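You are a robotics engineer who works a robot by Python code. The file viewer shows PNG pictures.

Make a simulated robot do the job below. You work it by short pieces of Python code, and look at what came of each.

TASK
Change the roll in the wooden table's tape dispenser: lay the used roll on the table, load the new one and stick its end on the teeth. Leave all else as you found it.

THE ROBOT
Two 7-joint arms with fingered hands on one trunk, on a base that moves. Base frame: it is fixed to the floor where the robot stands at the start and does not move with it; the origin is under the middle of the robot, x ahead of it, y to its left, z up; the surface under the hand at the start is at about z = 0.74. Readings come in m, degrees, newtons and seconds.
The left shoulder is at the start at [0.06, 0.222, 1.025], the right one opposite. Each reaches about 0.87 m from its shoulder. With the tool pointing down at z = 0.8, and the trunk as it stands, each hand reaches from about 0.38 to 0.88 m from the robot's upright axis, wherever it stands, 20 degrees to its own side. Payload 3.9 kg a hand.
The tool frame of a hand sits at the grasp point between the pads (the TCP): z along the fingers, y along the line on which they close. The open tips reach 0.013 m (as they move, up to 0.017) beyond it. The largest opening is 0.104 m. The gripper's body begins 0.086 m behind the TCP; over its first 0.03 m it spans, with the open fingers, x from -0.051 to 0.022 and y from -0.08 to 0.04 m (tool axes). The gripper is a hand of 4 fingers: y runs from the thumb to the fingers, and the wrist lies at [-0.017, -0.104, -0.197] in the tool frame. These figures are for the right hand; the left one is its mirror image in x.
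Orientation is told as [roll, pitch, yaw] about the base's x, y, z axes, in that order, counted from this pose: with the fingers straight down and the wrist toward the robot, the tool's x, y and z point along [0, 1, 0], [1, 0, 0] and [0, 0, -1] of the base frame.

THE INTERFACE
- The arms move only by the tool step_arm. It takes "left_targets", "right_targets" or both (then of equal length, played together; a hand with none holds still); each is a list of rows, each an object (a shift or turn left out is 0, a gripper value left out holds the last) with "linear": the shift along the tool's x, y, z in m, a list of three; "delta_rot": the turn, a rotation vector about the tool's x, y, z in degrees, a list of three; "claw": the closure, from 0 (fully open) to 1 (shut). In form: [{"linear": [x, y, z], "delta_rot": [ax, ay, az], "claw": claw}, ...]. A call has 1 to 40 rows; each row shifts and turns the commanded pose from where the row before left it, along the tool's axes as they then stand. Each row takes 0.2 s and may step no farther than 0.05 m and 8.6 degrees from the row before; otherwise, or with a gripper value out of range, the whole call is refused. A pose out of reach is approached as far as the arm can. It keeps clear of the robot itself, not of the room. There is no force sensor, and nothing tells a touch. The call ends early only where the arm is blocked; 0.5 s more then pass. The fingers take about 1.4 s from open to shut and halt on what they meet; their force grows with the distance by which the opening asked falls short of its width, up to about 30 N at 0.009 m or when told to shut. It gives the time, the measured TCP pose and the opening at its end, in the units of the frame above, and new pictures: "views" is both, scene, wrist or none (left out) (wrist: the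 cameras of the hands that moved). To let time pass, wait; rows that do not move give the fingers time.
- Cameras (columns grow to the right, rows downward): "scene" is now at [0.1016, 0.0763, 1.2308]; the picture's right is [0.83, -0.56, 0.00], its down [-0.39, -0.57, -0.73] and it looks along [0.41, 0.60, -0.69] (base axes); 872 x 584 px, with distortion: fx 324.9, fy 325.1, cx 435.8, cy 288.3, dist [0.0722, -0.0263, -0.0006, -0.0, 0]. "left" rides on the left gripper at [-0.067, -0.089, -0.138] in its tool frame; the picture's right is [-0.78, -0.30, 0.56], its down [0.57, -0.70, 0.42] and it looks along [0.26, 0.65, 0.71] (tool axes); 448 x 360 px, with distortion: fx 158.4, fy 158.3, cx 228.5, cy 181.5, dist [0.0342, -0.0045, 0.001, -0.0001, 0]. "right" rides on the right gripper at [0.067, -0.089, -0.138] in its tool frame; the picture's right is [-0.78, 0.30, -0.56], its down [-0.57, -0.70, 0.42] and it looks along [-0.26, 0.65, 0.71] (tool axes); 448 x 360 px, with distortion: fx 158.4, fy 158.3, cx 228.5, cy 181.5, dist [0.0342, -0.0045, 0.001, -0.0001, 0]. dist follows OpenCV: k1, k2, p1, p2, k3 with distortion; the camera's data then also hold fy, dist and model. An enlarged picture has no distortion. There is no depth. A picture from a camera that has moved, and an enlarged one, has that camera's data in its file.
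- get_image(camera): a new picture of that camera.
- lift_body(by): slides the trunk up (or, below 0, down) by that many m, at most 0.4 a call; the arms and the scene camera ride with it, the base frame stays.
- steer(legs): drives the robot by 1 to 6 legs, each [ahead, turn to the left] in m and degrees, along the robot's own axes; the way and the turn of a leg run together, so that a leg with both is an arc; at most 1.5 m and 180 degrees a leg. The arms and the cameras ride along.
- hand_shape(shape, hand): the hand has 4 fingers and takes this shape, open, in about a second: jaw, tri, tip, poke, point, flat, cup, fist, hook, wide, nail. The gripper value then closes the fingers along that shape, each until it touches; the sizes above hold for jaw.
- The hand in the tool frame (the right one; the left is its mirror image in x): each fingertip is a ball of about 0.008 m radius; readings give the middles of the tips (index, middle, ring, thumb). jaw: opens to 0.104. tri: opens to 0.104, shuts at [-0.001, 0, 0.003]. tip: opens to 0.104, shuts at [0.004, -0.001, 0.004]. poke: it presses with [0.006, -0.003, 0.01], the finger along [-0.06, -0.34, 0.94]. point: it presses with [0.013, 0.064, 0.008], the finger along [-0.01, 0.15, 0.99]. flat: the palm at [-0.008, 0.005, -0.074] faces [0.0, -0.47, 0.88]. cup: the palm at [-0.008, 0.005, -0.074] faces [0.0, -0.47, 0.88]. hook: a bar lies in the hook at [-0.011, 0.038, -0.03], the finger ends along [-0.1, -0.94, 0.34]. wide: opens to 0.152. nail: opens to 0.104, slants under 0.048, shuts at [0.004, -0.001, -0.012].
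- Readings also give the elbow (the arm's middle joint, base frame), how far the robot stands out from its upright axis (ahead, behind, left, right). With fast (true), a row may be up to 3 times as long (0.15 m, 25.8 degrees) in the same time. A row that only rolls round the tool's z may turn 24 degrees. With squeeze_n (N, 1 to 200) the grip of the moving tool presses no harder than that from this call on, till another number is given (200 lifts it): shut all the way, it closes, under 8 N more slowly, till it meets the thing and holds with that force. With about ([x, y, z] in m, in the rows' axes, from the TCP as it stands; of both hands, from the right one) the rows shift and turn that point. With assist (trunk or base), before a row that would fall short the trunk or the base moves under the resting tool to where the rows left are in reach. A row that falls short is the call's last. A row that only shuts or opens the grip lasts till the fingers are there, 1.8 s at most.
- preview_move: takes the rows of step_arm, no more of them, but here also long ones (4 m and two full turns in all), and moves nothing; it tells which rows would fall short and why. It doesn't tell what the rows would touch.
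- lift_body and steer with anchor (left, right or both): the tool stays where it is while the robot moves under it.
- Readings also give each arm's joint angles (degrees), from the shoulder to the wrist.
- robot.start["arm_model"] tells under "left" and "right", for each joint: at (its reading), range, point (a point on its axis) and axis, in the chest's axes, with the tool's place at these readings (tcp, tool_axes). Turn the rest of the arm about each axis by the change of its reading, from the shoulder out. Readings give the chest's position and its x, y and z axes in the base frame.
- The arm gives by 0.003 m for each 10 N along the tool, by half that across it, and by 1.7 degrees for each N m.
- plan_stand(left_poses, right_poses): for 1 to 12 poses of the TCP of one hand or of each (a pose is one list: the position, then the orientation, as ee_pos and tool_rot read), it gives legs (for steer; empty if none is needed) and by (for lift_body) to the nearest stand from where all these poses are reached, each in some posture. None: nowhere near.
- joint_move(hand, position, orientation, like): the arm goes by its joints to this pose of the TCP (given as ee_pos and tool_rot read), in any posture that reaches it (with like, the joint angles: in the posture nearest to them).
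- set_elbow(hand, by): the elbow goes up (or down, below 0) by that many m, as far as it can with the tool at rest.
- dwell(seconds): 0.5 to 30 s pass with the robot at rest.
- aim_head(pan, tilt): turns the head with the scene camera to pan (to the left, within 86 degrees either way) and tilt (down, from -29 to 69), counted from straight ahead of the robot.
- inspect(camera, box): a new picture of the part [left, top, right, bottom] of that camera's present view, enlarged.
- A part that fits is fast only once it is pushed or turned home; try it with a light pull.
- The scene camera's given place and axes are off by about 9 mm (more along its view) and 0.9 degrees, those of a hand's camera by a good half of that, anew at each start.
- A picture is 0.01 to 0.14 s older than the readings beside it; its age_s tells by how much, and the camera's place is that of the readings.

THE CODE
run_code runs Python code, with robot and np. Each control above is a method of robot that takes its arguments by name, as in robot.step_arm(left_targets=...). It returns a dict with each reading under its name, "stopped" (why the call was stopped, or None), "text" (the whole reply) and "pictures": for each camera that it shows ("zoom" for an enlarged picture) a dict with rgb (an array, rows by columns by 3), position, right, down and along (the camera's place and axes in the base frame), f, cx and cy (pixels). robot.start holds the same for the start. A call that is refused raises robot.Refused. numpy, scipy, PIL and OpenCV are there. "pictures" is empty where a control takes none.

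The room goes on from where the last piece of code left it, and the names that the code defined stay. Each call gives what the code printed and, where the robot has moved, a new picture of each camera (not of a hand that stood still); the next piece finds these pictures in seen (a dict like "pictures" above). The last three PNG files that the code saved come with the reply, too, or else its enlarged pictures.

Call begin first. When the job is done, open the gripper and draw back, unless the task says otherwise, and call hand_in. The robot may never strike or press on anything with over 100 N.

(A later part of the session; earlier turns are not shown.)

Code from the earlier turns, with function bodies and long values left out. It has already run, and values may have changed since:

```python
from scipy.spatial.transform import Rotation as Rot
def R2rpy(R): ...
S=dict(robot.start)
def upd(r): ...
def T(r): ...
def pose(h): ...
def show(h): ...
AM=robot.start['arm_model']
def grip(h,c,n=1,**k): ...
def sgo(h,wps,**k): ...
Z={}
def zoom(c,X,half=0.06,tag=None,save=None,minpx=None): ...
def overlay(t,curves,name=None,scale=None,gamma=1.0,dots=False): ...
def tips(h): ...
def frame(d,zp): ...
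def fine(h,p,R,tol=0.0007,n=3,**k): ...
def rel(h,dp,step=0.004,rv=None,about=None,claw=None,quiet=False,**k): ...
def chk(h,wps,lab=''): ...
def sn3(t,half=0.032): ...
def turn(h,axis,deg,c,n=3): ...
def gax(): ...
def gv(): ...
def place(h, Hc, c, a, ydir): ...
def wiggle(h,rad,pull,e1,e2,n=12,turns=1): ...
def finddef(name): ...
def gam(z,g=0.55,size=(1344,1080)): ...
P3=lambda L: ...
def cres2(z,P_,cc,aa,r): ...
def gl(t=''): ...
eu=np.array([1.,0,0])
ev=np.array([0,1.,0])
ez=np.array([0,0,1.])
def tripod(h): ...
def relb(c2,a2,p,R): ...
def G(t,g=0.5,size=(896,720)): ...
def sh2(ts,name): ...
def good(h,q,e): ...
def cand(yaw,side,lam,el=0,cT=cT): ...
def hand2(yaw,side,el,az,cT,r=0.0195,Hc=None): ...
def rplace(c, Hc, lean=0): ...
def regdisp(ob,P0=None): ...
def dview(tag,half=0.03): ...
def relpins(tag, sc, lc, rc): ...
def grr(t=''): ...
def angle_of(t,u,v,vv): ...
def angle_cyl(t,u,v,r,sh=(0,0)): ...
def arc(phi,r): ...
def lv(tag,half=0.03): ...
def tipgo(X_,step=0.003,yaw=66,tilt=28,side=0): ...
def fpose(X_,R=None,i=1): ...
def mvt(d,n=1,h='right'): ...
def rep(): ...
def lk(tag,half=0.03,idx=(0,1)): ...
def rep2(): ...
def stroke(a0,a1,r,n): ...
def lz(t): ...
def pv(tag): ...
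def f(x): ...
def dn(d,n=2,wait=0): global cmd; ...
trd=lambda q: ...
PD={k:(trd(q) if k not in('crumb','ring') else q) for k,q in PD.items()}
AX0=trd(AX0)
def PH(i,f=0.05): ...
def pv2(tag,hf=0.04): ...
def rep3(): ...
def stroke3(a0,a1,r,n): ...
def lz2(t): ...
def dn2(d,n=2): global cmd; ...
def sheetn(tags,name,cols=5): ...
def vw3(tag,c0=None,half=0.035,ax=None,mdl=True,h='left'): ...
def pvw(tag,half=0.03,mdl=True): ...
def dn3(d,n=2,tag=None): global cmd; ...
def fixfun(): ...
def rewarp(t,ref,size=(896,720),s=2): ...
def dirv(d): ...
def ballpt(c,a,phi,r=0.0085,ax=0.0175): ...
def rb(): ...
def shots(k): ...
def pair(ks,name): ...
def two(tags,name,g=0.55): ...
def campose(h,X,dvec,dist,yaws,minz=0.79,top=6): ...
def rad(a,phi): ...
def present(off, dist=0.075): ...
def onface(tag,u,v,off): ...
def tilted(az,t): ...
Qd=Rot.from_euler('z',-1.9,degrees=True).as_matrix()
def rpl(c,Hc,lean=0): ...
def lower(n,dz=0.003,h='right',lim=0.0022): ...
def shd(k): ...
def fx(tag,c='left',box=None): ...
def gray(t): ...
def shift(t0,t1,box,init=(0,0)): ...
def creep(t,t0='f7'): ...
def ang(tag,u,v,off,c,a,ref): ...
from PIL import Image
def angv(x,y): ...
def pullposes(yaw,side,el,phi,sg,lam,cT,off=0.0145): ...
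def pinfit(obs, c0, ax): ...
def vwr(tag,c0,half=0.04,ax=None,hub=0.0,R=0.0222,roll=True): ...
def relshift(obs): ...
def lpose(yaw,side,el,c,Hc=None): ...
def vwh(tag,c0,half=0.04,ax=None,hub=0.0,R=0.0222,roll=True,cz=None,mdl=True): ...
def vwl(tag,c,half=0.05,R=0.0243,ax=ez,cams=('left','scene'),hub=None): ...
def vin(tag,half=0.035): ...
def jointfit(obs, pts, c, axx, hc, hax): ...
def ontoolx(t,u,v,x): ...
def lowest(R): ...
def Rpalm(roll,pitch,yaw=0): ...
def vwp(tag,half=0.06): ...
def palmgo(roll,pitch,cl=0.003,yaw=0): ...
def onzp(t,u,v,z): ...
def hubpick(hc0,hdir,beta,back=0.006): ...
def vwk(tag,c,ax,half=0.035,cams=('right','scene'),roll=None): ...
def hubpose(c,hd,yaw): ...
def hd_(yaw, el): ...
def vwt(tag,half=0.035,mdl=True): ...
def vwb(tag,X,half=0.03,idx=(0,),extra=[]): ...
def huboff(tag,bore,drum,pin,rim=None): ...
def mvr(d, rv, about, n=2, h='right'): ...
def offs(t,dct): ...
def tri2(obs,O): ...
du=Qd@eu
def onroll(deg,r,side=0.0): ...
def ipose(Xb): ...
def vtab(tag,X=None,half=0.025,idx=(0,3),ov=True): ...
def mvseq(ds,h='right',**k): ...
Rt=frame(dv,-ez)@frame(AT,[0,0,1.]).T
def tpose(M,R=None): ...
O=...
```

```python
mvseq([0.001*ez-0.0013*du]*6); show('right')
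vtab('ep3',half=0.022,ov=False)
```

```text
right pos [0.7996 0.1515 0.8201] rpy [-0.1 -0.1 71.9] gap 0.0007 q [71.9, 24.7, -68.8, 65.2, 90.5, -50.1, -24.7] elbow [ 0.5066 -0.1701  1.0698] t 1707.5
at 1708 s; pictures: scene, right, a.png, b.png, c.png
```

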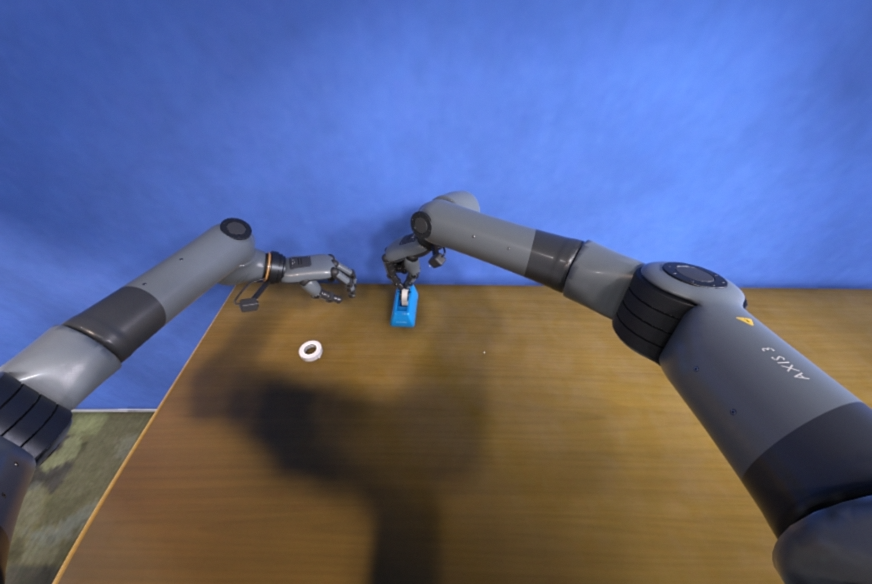

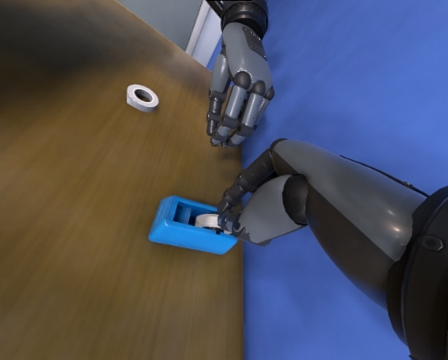

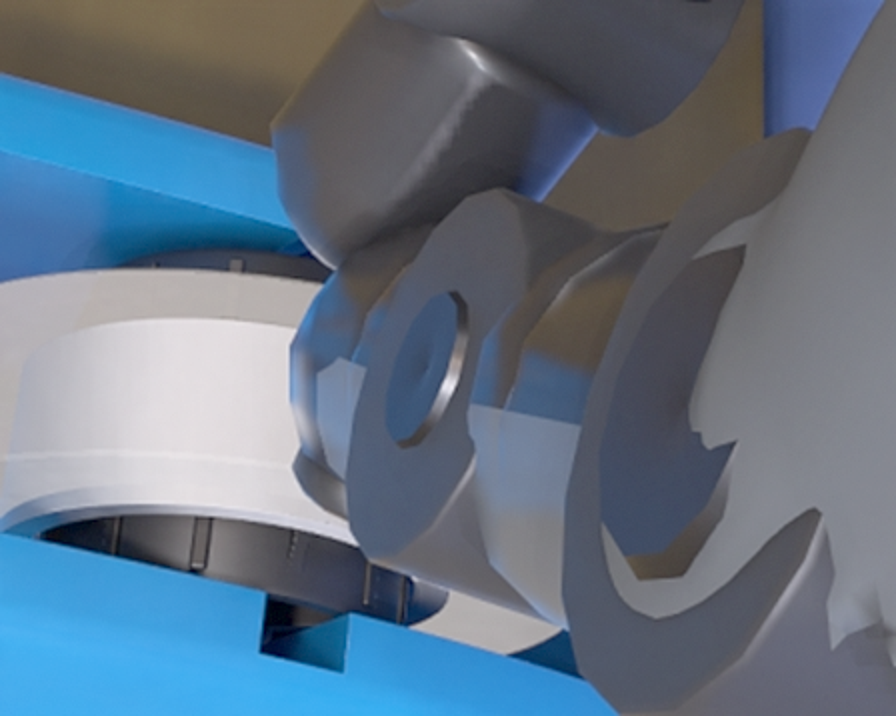

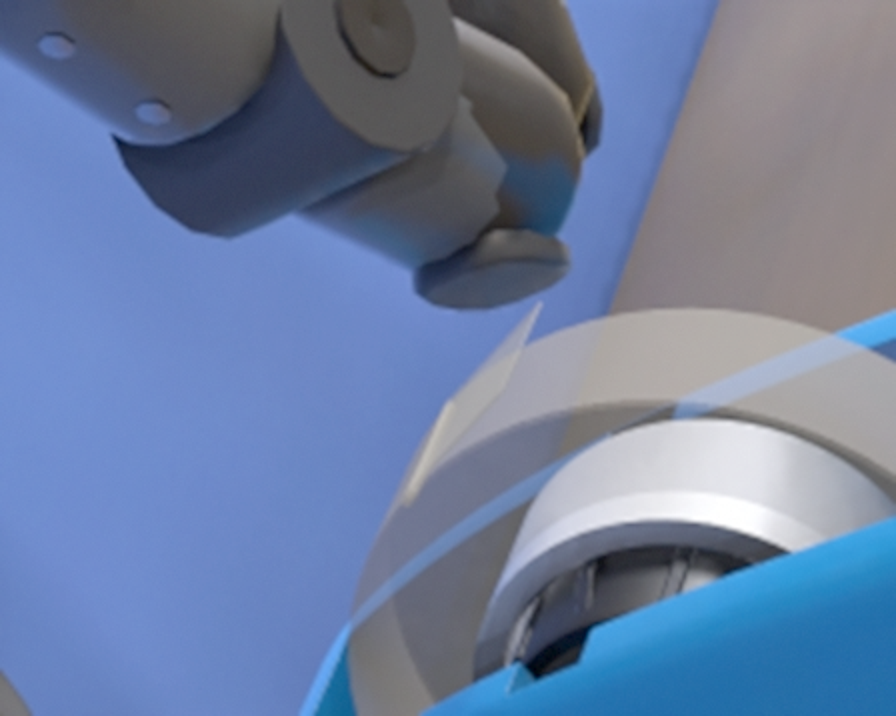

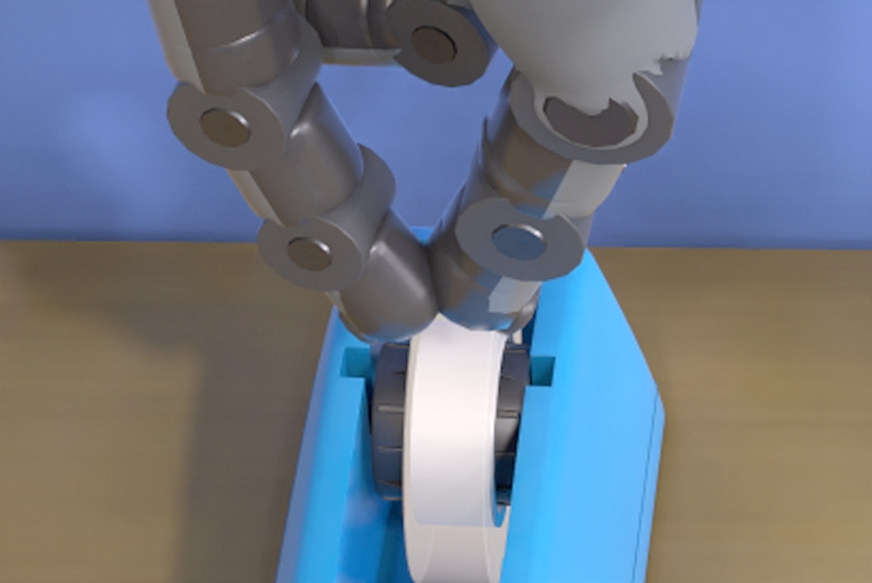

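```python
O={'ep1l':offs('ep1l',dict(SLb=(533,659),SLf=(578,643))),'ep1r':offs('ep1r',dict(SRb=(357,680),SRf=(270,665),SLf=(331,190))),'ep1s':offs('ep1s',dict(SRf=(551,388),SLf=(340,379)))}
for nm,ob in dict(tipR=[('ep1r',359,461),('ep1l',571,279)],idx=[('ep1r',465,215),('ep1l',432,372),('ep1s',383,290)]).items():
    X,er=tri2(ob,O); d=(X-AX0)*1e3; print(nm,d.round(1),'r',np.hypot(d[0],d[2]).round(1),'ang behind top',np.degrees(np.arctan2(d[0],d[2])).round(1),er)
def cropim(t,box,s=3,g=1.0,lo=None):
    a_=Z[t]['rgb'].astype(float); k=2 if a_.shape[1]<500 else 1
    x0,y0,x1,y1=[int(v/k) for v in box]; c_=a_[y0:y1,x0:x1]
    l,h_=np.percentile(c_,[1,99.5]) if lo is None else lo
    c_=np.clip((c_-l)/(h_-l),0,1)**g
    return Image.fromarray((255*c_).astype(np.uint8)).resize(((x1-x0)*k*s,(y1-y0)*k*s),Image.BICUBIC)
cropim('ep1r',(300,220,560,520),3,1.0,(90,230)).save('a.png'); cropim('ep1l',(440,230,700,530),3,0.8).save('b.png'); cropim('ep3l',(360,260,620,560),3,0.8).save('c.png')
```

```text
ep1l [[10.6, -3.1], [-1.8, 4.6]]
ep1r [[3.3, 0.3], [0.8, 2.4], [2.0, -0.3]]
ep1s [[-5.1, -3.0], [-4.9, -3.1]]
tipR [-5.9 -6.9 25.2] r 25.9 ang behind top -13.2 [0.2 0.2]
idx [-2.   8.3 29.8] r 29.9 ang behind top -3.8 [0.6 0.4 0.1]
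at 1708 s; pictures: a.png, b.png, c.png
```

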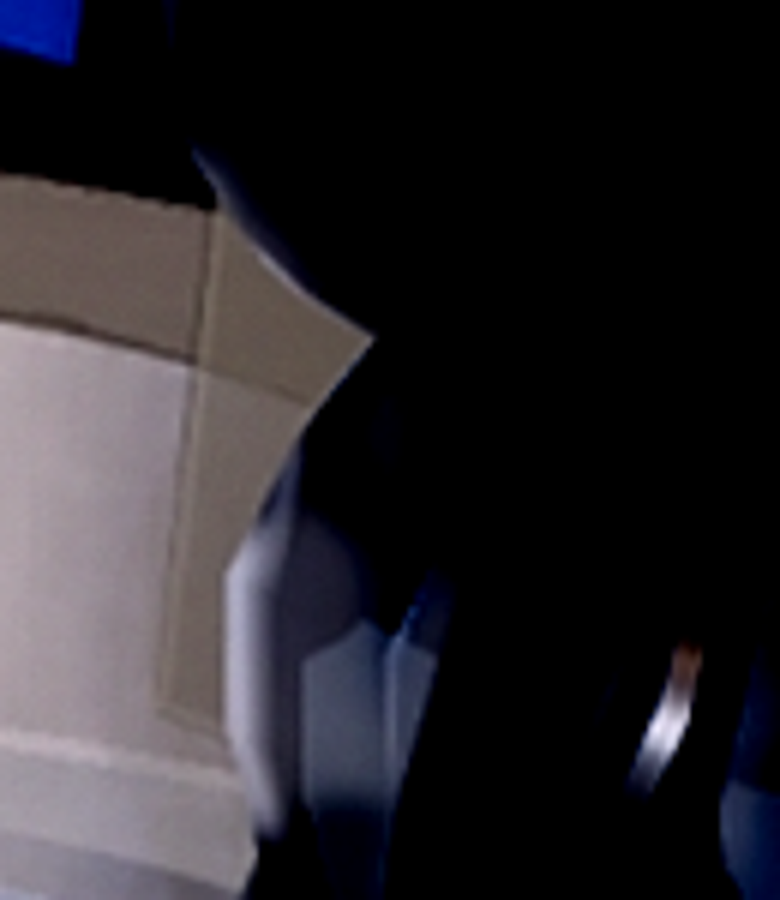

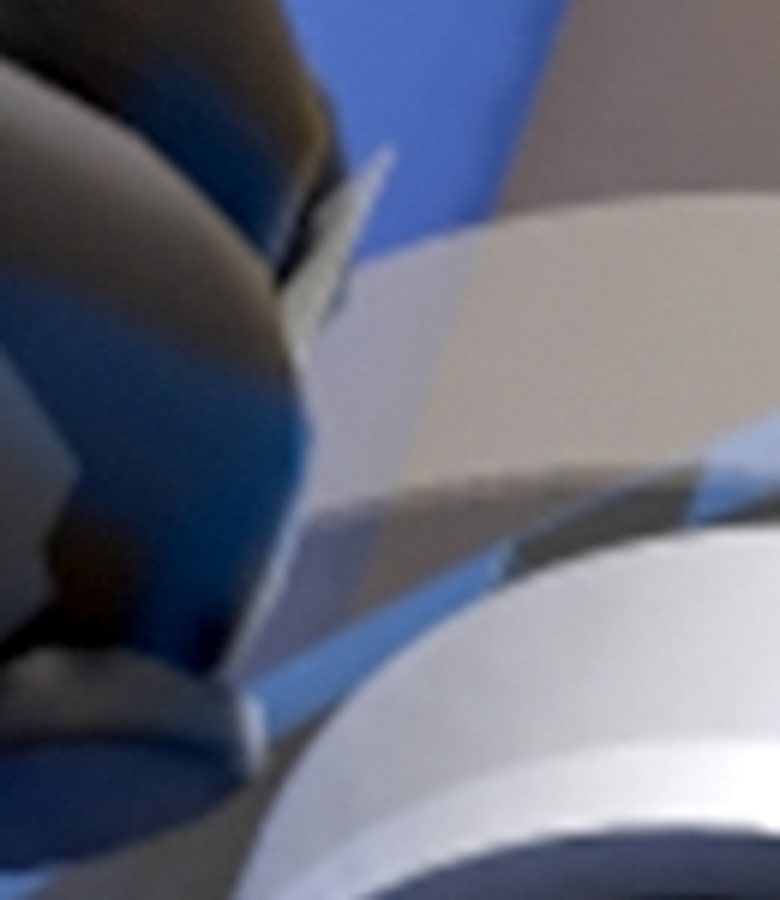

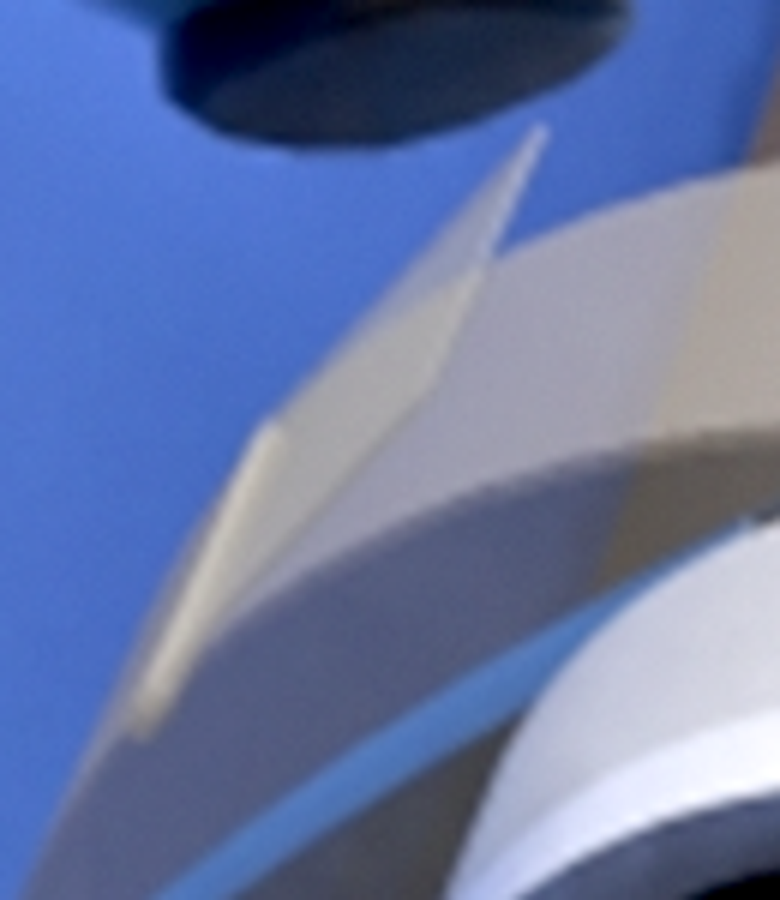

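```python
grip('right',0.82,1,squeeze_n=200); upd(robot.dwell(seconds=0.6))
M=AX0-0.004*du+0.0295*ez
fine('right',tpose(M+[0,0,0.006]),Rt,step=0.004)
fine('right',tpose(M),Rt,step=0.003)
print((np.array(tips('right'))[[0,3]]-AX0)*1e3)
X=onroll(0,0.026)
zoom('left',X,0.022,'eq0l',minpx=13); zoom('right',X,0.022,'eq0r',minpx=13)
grip('right',1.0,1,squeeze_n=25); upd(robot.dwell(seconds=1.0)); show('right'); print(S['right_fingertips'])
print((np.array(tips('right'))[[0,3]]-AX0)*1e3)
zoom('left',X,0.022,'eq1l',minpx=13); zoom('right',X,0.022,'eq1r',minpx=13)
two(['eq0l','eq0r','eq1l','eq1r'],'a.png',0.65)
```

```text
right pos [0.8058 0.1514 0.8131] rpy [ 0.3  0.1 71.9] gap 0.0187 q [71.9, 22.5, -68.1, 60.9, 91.7, -50.7, -27.7] elbow [ 0.5091 -0.1607  1.0659] t 1711.0
right pos [0.8085 0.1519 0.8105] rpy [ 0.1  0.1 72. ] gap 0.0187 q [71.8, 21.6, -67.9, 59.5, 91.8, -50.7, -28.6] elbow [ 0.5102 -0.1556  1.0662] t 1712.9
[[ -1.1234  16.9483  30.0854]
 [ -4.5551 -17.8935  31.8319]]
right pos [0.8084 0.1525 0.8109] rpy [ 0.2  0.1 72. ] gap 0.0001 q [71.8, 21.7, -67.9, 59.6, 91.8, -50.8, -28.5] elbow [ 0.5103 -0.1548  1.0689] t 1715.0
[[0.0068, 0.0001, 0.0033], [-0.0113, -0.0033, -0.0492], [-0.0306, -0.0071, -0.0567], [-0.0036, -0.0047, 0.0019]]
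[[-5.366   2.2467 31.9236]
 [ 3.0471 -5.5314 33.2957]]
at 1715 s; pictures: scene, right, a.png
```

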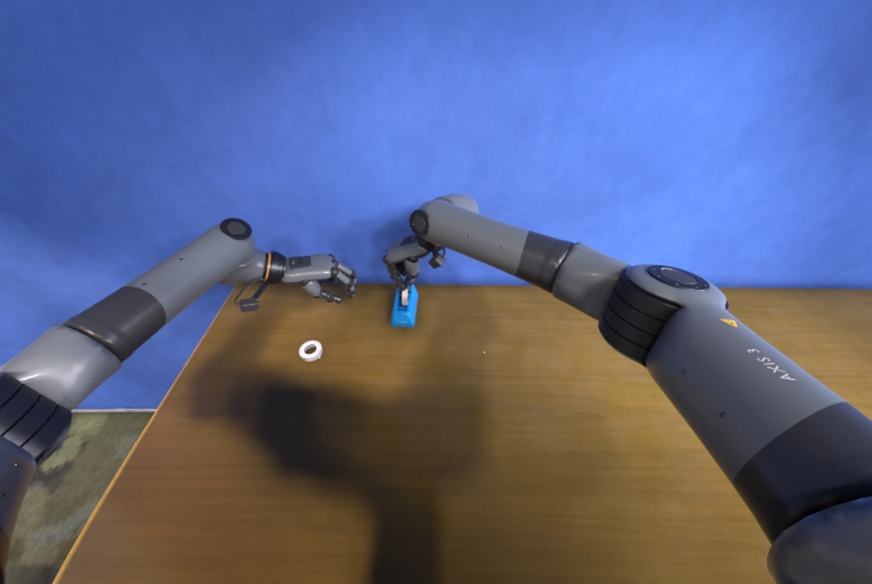

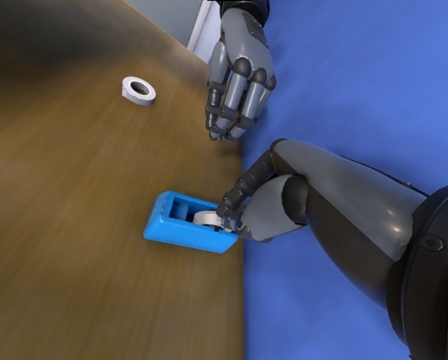

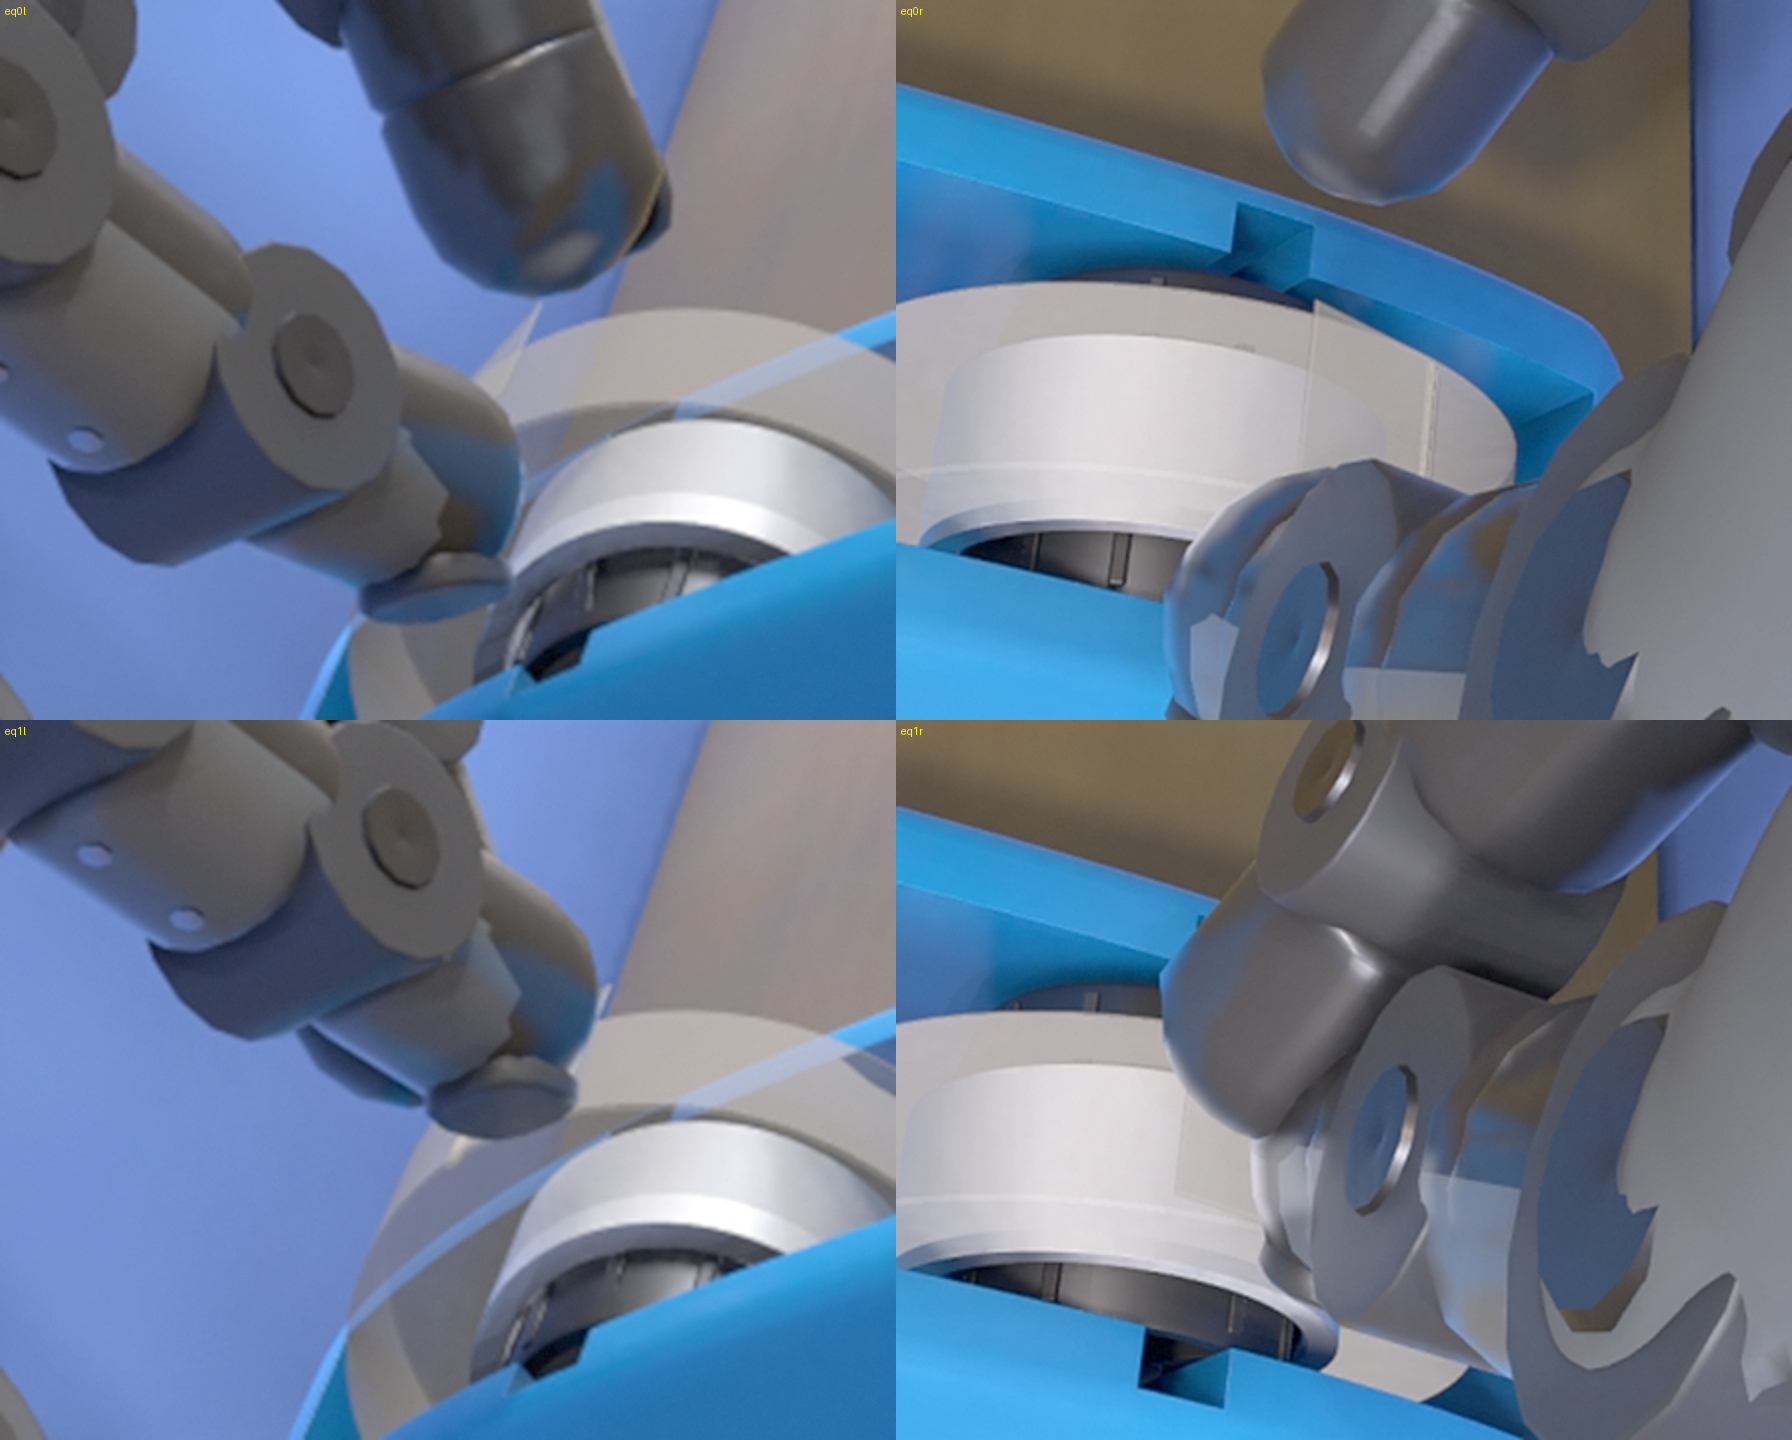

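```python
mvseq([0.001*ez]*4+[0.0015*ez-0.001*du]*6); show('right')
zoom('left',X,0.022,'eq2l',minpx=13); zoom('right',X,0.022,'eq2r',minpx=13)
two(['eq2l','eq2r'],'a.png',0.65)
```

```text
right pos [0.8011 0.1519 0.8239] rpy [-0.3 -0.1 72.5] gap 0.0001 q [71.9, 24.1, -68.0, 64.2, 90.6, -51.0, -26.0] elbow [ 0.5083 -0.1669  1.0722] t 1717.4
at 1717 s; pictures: scene, right, a.png
```

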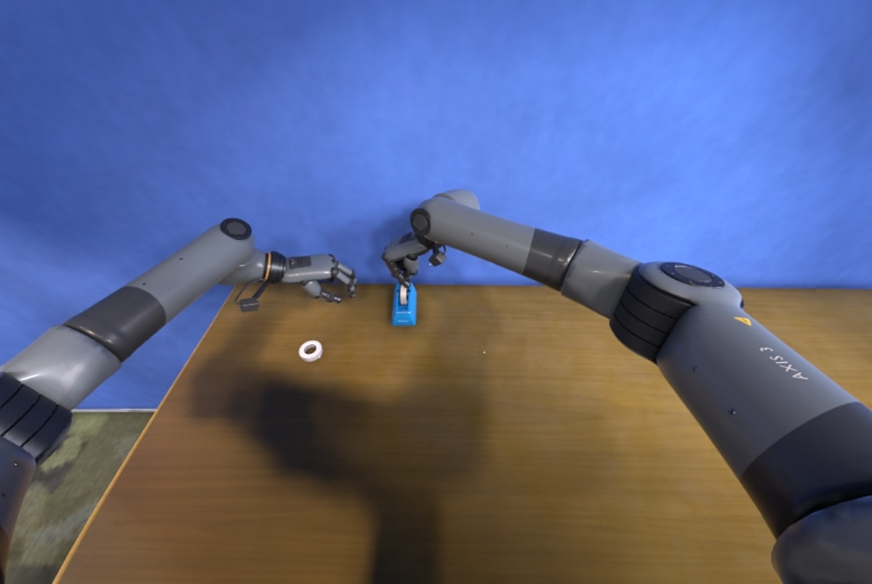

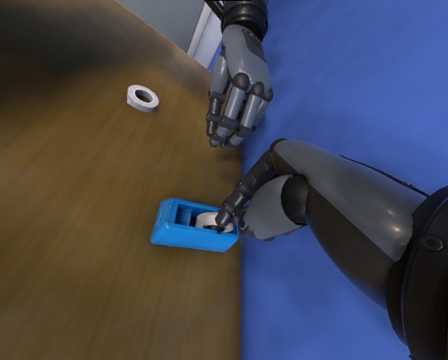

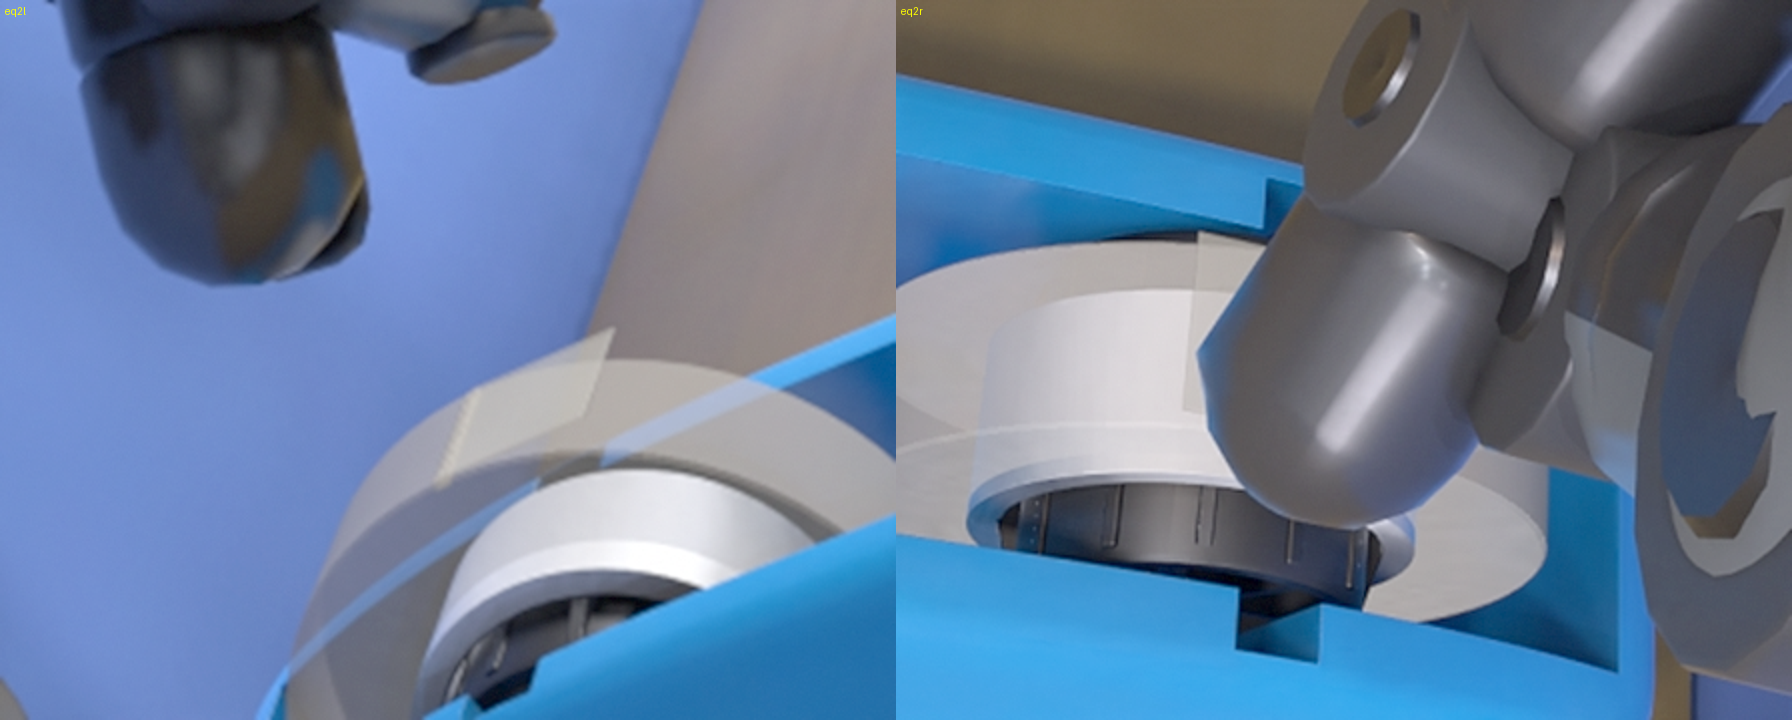

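```python
grip('right',0.6,1,squeeze_n=200); upd(robot.dwell(seconds=0.6)); print(S['right_fingertips'])
rel('right',[0.012,-0.01,0.03],step=0.01)
X=AX0+[-0.012,0,0.012]
zoom('scene',X,0.04,'rg1s',minpx=13); zoom('left',X,0.045,'rg1l',minpx=13); zoom('right',X,0.045,'rg1r',minpx=13)
for t,nm in (('rg1s','a.png'),('rg1l','b.png'),('rg1r','c.png')):
    overlay(t,[(np.array([PD[k]]),(255,0,0)) for k in ('A','B','FL','FR','SLb','SLf','SRb','SRf')],nm,gamma=0.7)
```

```text
[[0.0084, 0.0269, 0.0043], [-0.0107, -0.0037, -0.046], [-0.0298, -0.0073, -0.0535], [0.0004, -0.0293, 0.0031]]
right pos [0.8144 0.1417 0.8546] rpy [-0.2 -0.1 72.4] gap 0.0382 q [74.6, 25.6, -65.4, 63.4, 92.9, -55.0, -27.2] elbow [ 0.5127 -0.1676  1.0814] t 1720.7
at 1721 s; pictures: scene, right, a.png, b.png, c.png
```

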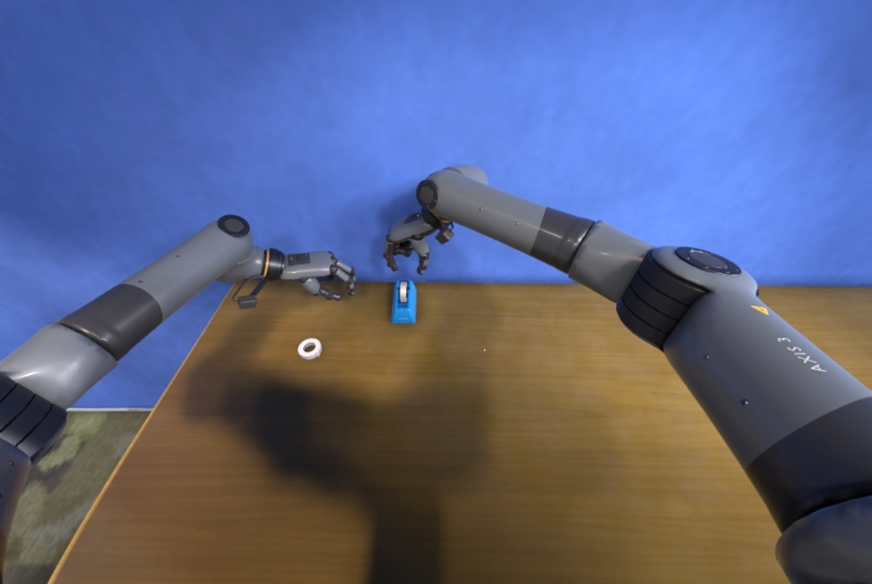

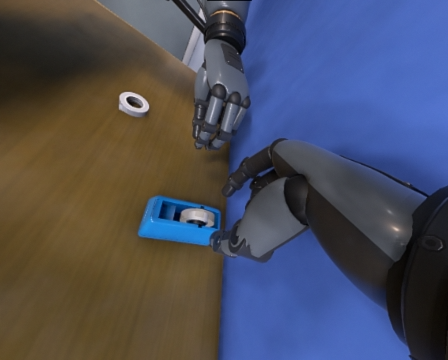

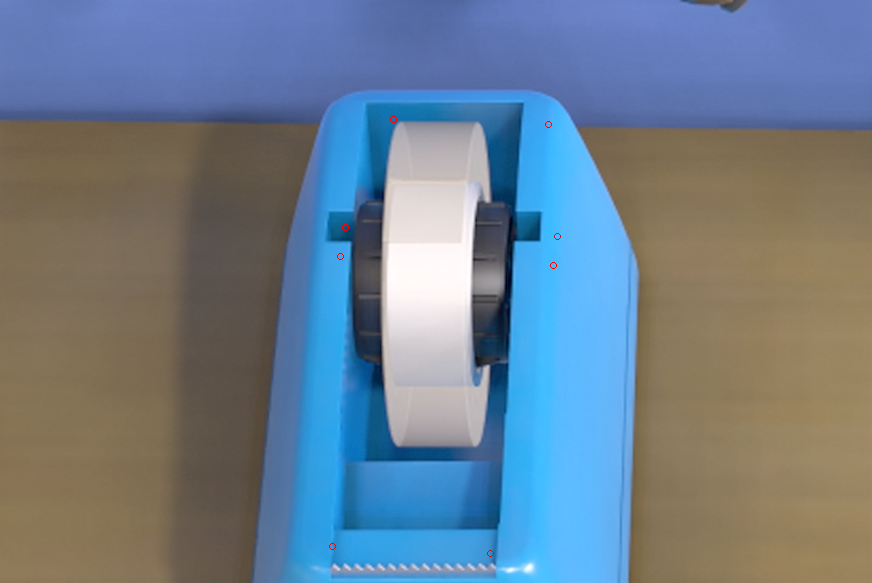

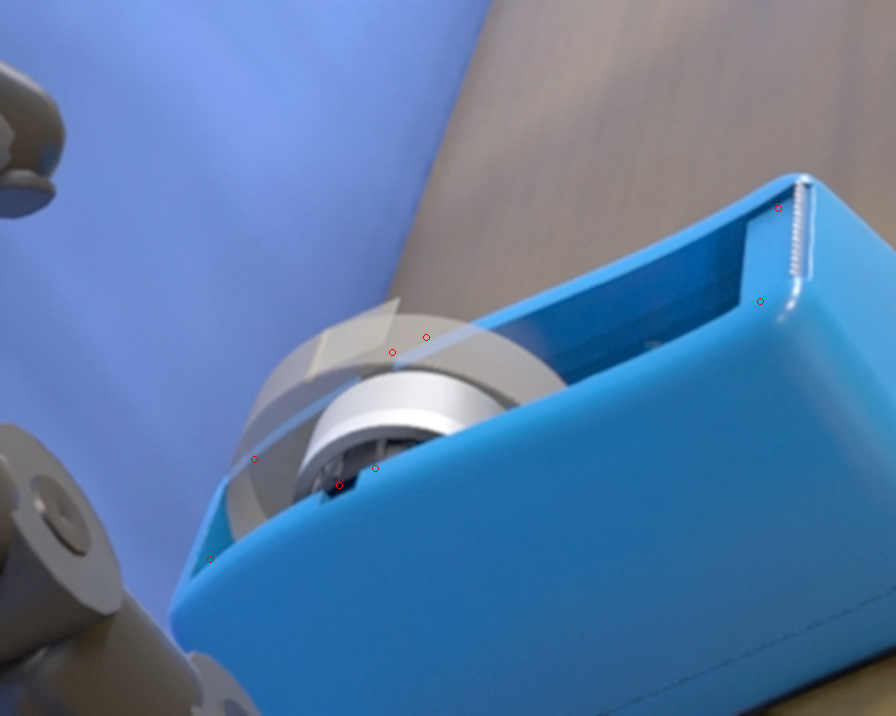

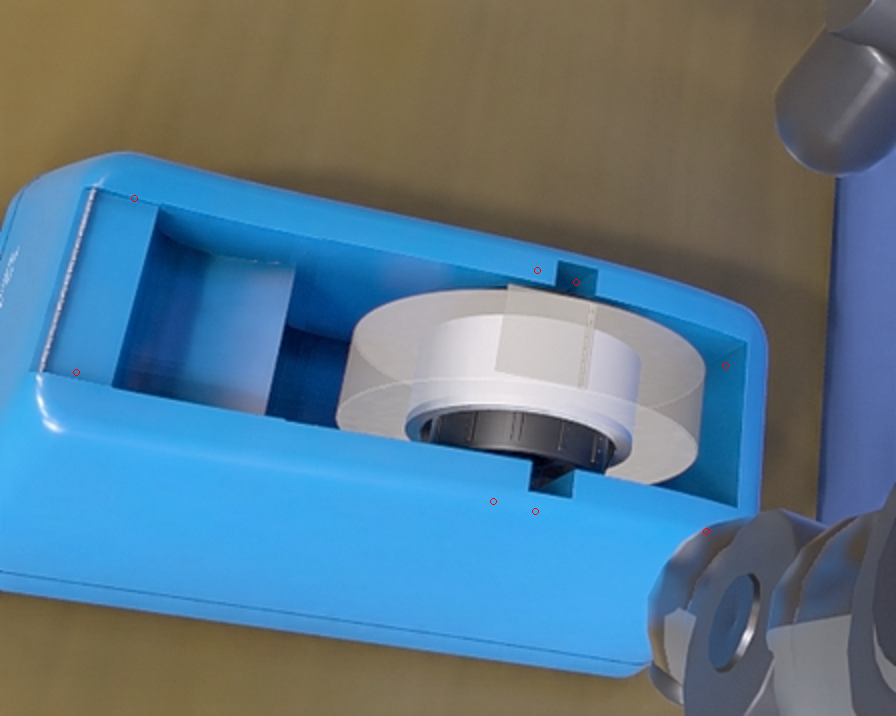

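```python
ob=[('rg1s','A',(366,103)),('rg1s','B',(523,103)),('rg1s','SLb',(330,211)),('rg1s','SLf',(326,241)),('rg1s','SRb',(541,212)),('rg1s','SRf',(540,241)),('rg1s','FL',(340,530)),('rg1s','FR',(497,530)),
('rg1r','A',(746,339)),('rg1r','B',(736,507)),('rg1r','SLb',(598,270)),('rg1r','SLf',(558,260)),('rg1r','SRb',(572,498)),('rg1r','SRf',(529,490)),('rg1r','FL',(159,205)),('rg1r','FR',(110,386)),
('rg1l','SLb',(329,499)),('rg1l','SLf',(354,488)),('rg1l','FR',(747,222))]
PDold=dict(PD); PD,xs=regdisp(ob)
Qx=Rot.from_euler('z',xs[3],degrees=True).as_matrix(); cen=np.array([0.8,0.1566,0])
AX0=Qx@(AX0-cen)+cen+xs[:3]*1e-3; AX0[2]=0.7757; Qd=Qx@Qd; du=Qd@eu; dv=Qd@ev; RC=AX0.copy(); print(AX0,du)
O={}
for t in ('rg1s','rg1r','rg1l'): O[t]=offs(t,{k:uv for tt,k,uv in ob if tt==t})
for nm,o_ in dict(tipL=[('rg1r',508,284),('rg1l',383,348),('rg1s',384,241)],tipR=[('rg1r',495,370),('rg1l',400,297),('rg1s',463,243)],rootL=[('rg1r',593,305),('rg1l',309,379),('rg1s',388,181)],rootR=[('rg1r',584,390),('rg1l',327,331),('rg1s',467,182)],toothL=[('rg1r',94,189),('rg1l',793,272),('rg1s',333,565)],toothR=[('rg1r',43,370),('rg1l',799,183),('rg1s',496,566)],landL=[('rg1r',155,208),('rg1s',340,530)],landR=[('rg1l',747,222),('rg1s',497,530)]).items():
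    X,er=tri2(o_,O); d=Qd.T@(X-AX0)*1e3; print(nm,d.round(1),'r',np.hypot(d[0],d[2]).round(1),'ang behind top',np.degrees(np.arctan2(d[0],d[2])).round(1),er)
```

```text
disp shift [3.31 2.01 0.43 3.36] rms 1.29
[0.8109 0.1549 0.7757] [0.9997 0.0254 0.    ]
rg1s [[-1.3, -0.8], [0.1, 0.2], [0.6, -1.9], [-0.8, -0.9], [-0.2, -0.5], [0.6, -0.9], [1.2, 1.0], [-0.4, 1.0]]
rg1r [[-0.3, -1.4], [-0.7, 0.4], [0.3, 0.5], [-0.5, 0.3], [0.3, 0.4], [-0.5, 0.2], [0.7, -1.9], [-1.1, 0.1]]
rg1l [[5.9, -2.2], [0.1, 1.2], [0.0, 1.3]]
tipL [-13.2   6.2  22.4] r 26.0 ang behind top -30.4 [0.4 0.3 0.2]
tipR [-13.7  -5.3  22.8] r 26.6 ang behind top -31.0 [0.2 0.3 0.1]
rootL [-2.1  5.8 23.7] r 23.8 ang behind top -5.0 [0.3 0.2 0.2]
rootR [-2.3 -5.6 23.9] r 24.0 ang behind top -5.5 [0.1 0.1 0.1]
toothL [-61.6  11.5   7.2] r 62.0 ang behind top -83.3 [0.3 0.2 0.1]
toothR [-61.5 -11.2   6.9] r 61.9 ang behind top -83.6 [0.2 0.3 0.1]
landL [-54.4  11.1   6.5] r 54.8 ang behind top -83.2 [0. 0.]
landR [-53.6 -11.    5.8] r 54.0 ang behind top -83.8 [0.3 0.3]
at 1721 s; pictures: none, as the robot has not moved
```

```python
def radv(deg): return np.sin(np.radians(deg))*du+np.cos(np.radians(deg))*ez
def tanv(deg): return np.cos(np.radians(deg))*du-np.sin(np.radians(deg))*ez
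Rn=frame(tanv(-15),-radv(-15)); print(R2rpy(Rn), Rn)
wps=[(np.array([0.79,0.145,0.865]),T([0,-5,40])),(np.array([0.785,0.15,0.855]),Rn)]
chk('right',wps); chk('right',wps+[(np.array([0.80,0.152,0.80]),Rn)]); chk('right',wps+[(np.array([0.735,0.152,0.785]),Rn)])
```

```text
[  0.     -15.       1.4562] [[-0.0254  0.9656  0.2587]
 [ 0.9997  0.0245  0.0066]
 [ 0.      0.2588 -0.9659]]
 right [ 58.  23. -69.  90.  11. -75.  81.] err 0.0 elb [ 0.48 -0.18  1.  ] maxflex 93.0 min|q6| 48.0
 right [ 56.  20. -73.  80.   7. -68.  84.] err 0.0 elb [ 0.47 -0.17  0.98] maxflex 93.0 min|q6| 48.0
 right [ 51.  23. -75.  92.   2. -75.  88.] err 0.0 elb [ 0.46 -0.19  0.96] maxflex 93.0 min|q6| 48.0
at 1721 s; pictures: none, as the robot has not moved
```

```python
print([(np.round(j['range']).tolist()) for j in AM['right']['joints']] if 'joints' in AM['right'] else AM['right'].keys())
sgo('right',wps,step=0.02,rstep=7)
upd(robot.hand_shape(shape='nail',hand='right')); S['right_shape']='nail'
for c_ in (0.5,0.7,0.8,0.9):
    grip('right',c_,1,squeeze_n=5); upd(robot.dwell(seconds=0.5)); print(c_,S['right_opening'] if 'right_opening' in S else '',[S['right_fingertips'][i] for i in (0,3)])
    show('right')
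    if c_ in (0.7,): 
        p,R=pose('right'); zoom('left',p,0.035,'nl%dl'%(c_*10),minpx=13); zoom('right',p,0.035,'nl%dr'%(c_*10),minpx=13)
grip('right',1.0,1,squeeze_n=5); upd(robot.dwell(seconds=0.7)); print([S['right_fingertips'][i] for i in (0,3)])
p,R=pose('right'); zoom('left',p,0.035,'nl10l',minpx=13); zoom('right',p,0.035,'nl10r',minpx=13)
two(['nl7l','nl7r','nl10l','nl10r'],'a.png',0.6)
```

```text
dict_keys(['at', 'range', 'point', 'axis', 'slides', 'tcp', 'tool_axes'])
right pos [0.7839 0.1504 0.853 ] rpy [ -0.2 -15.1   1.4] gap 0.0381 q [62.7, 25.6, -74.6, 90.9, 14.4, -74.6, 85.9] elbow [ 0.4908 -0.1867  1.016 ] t 1723.3
0.5  [[0.0105, 0.0299, -0.0075], [-0.0001, -0.0312, -0.0104]]
right pos [0.7839 0.1503 0.8531] rpy [ -0.3 -15.1   1.6] gap 0.0531 q [62.7, 25.6, -74.6, 90.9, 14.5, -74.6, 85.8] elbow [ 0.4908 -0.1867  1.016 ] t 1726.2
0.7  [[0.0082, 0.0234, -0.0118], [-0.0001, -0.0236, -0.0128]]
right pos [0.7839 0.1502 0.8531] rpy [ -0.3 -15.1   1.6] gap 0.0315 q [62.7, 25.6, -74.6, 90.9, 14.5, -74.6, 85.8] elbow [ 0.4908 -0.1867  1.016 ] t 1728.6
0.8  [[0.009, 0.0175, -0.0125], [0.0007, -0.0187, -0.0132]]
right pos [0.7839 0.1502 0.8531] rpy [ -0.3 -15.1   1.6] gap 0.0206 q [62.7, 25.6, -74.6, 90.9, 14.5, -74.6, 85.8] elbow [ 0.4908 -0.1867  1.016 ] t 1730.4
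0.9  [[0.0081, 0.0119, -0.0114], [0.0015, -0.0141, -0.0132]]
right pos [0.7839 0.1502 0.8531] rpy [ -0.3 -15.1   1.6] gap 0.0102 q [62.7, 25.6, -74.6, 90.9, 14.5, -74.6, 85.8] elbow [ 0.4908 -0.1867  1.016 ] t 1732.2
[[0.0067, 0.0027, -0.012], [-0.001, -0.0058, -0.0127]]
at 1734 s; pictures: scene, right, a.png
```

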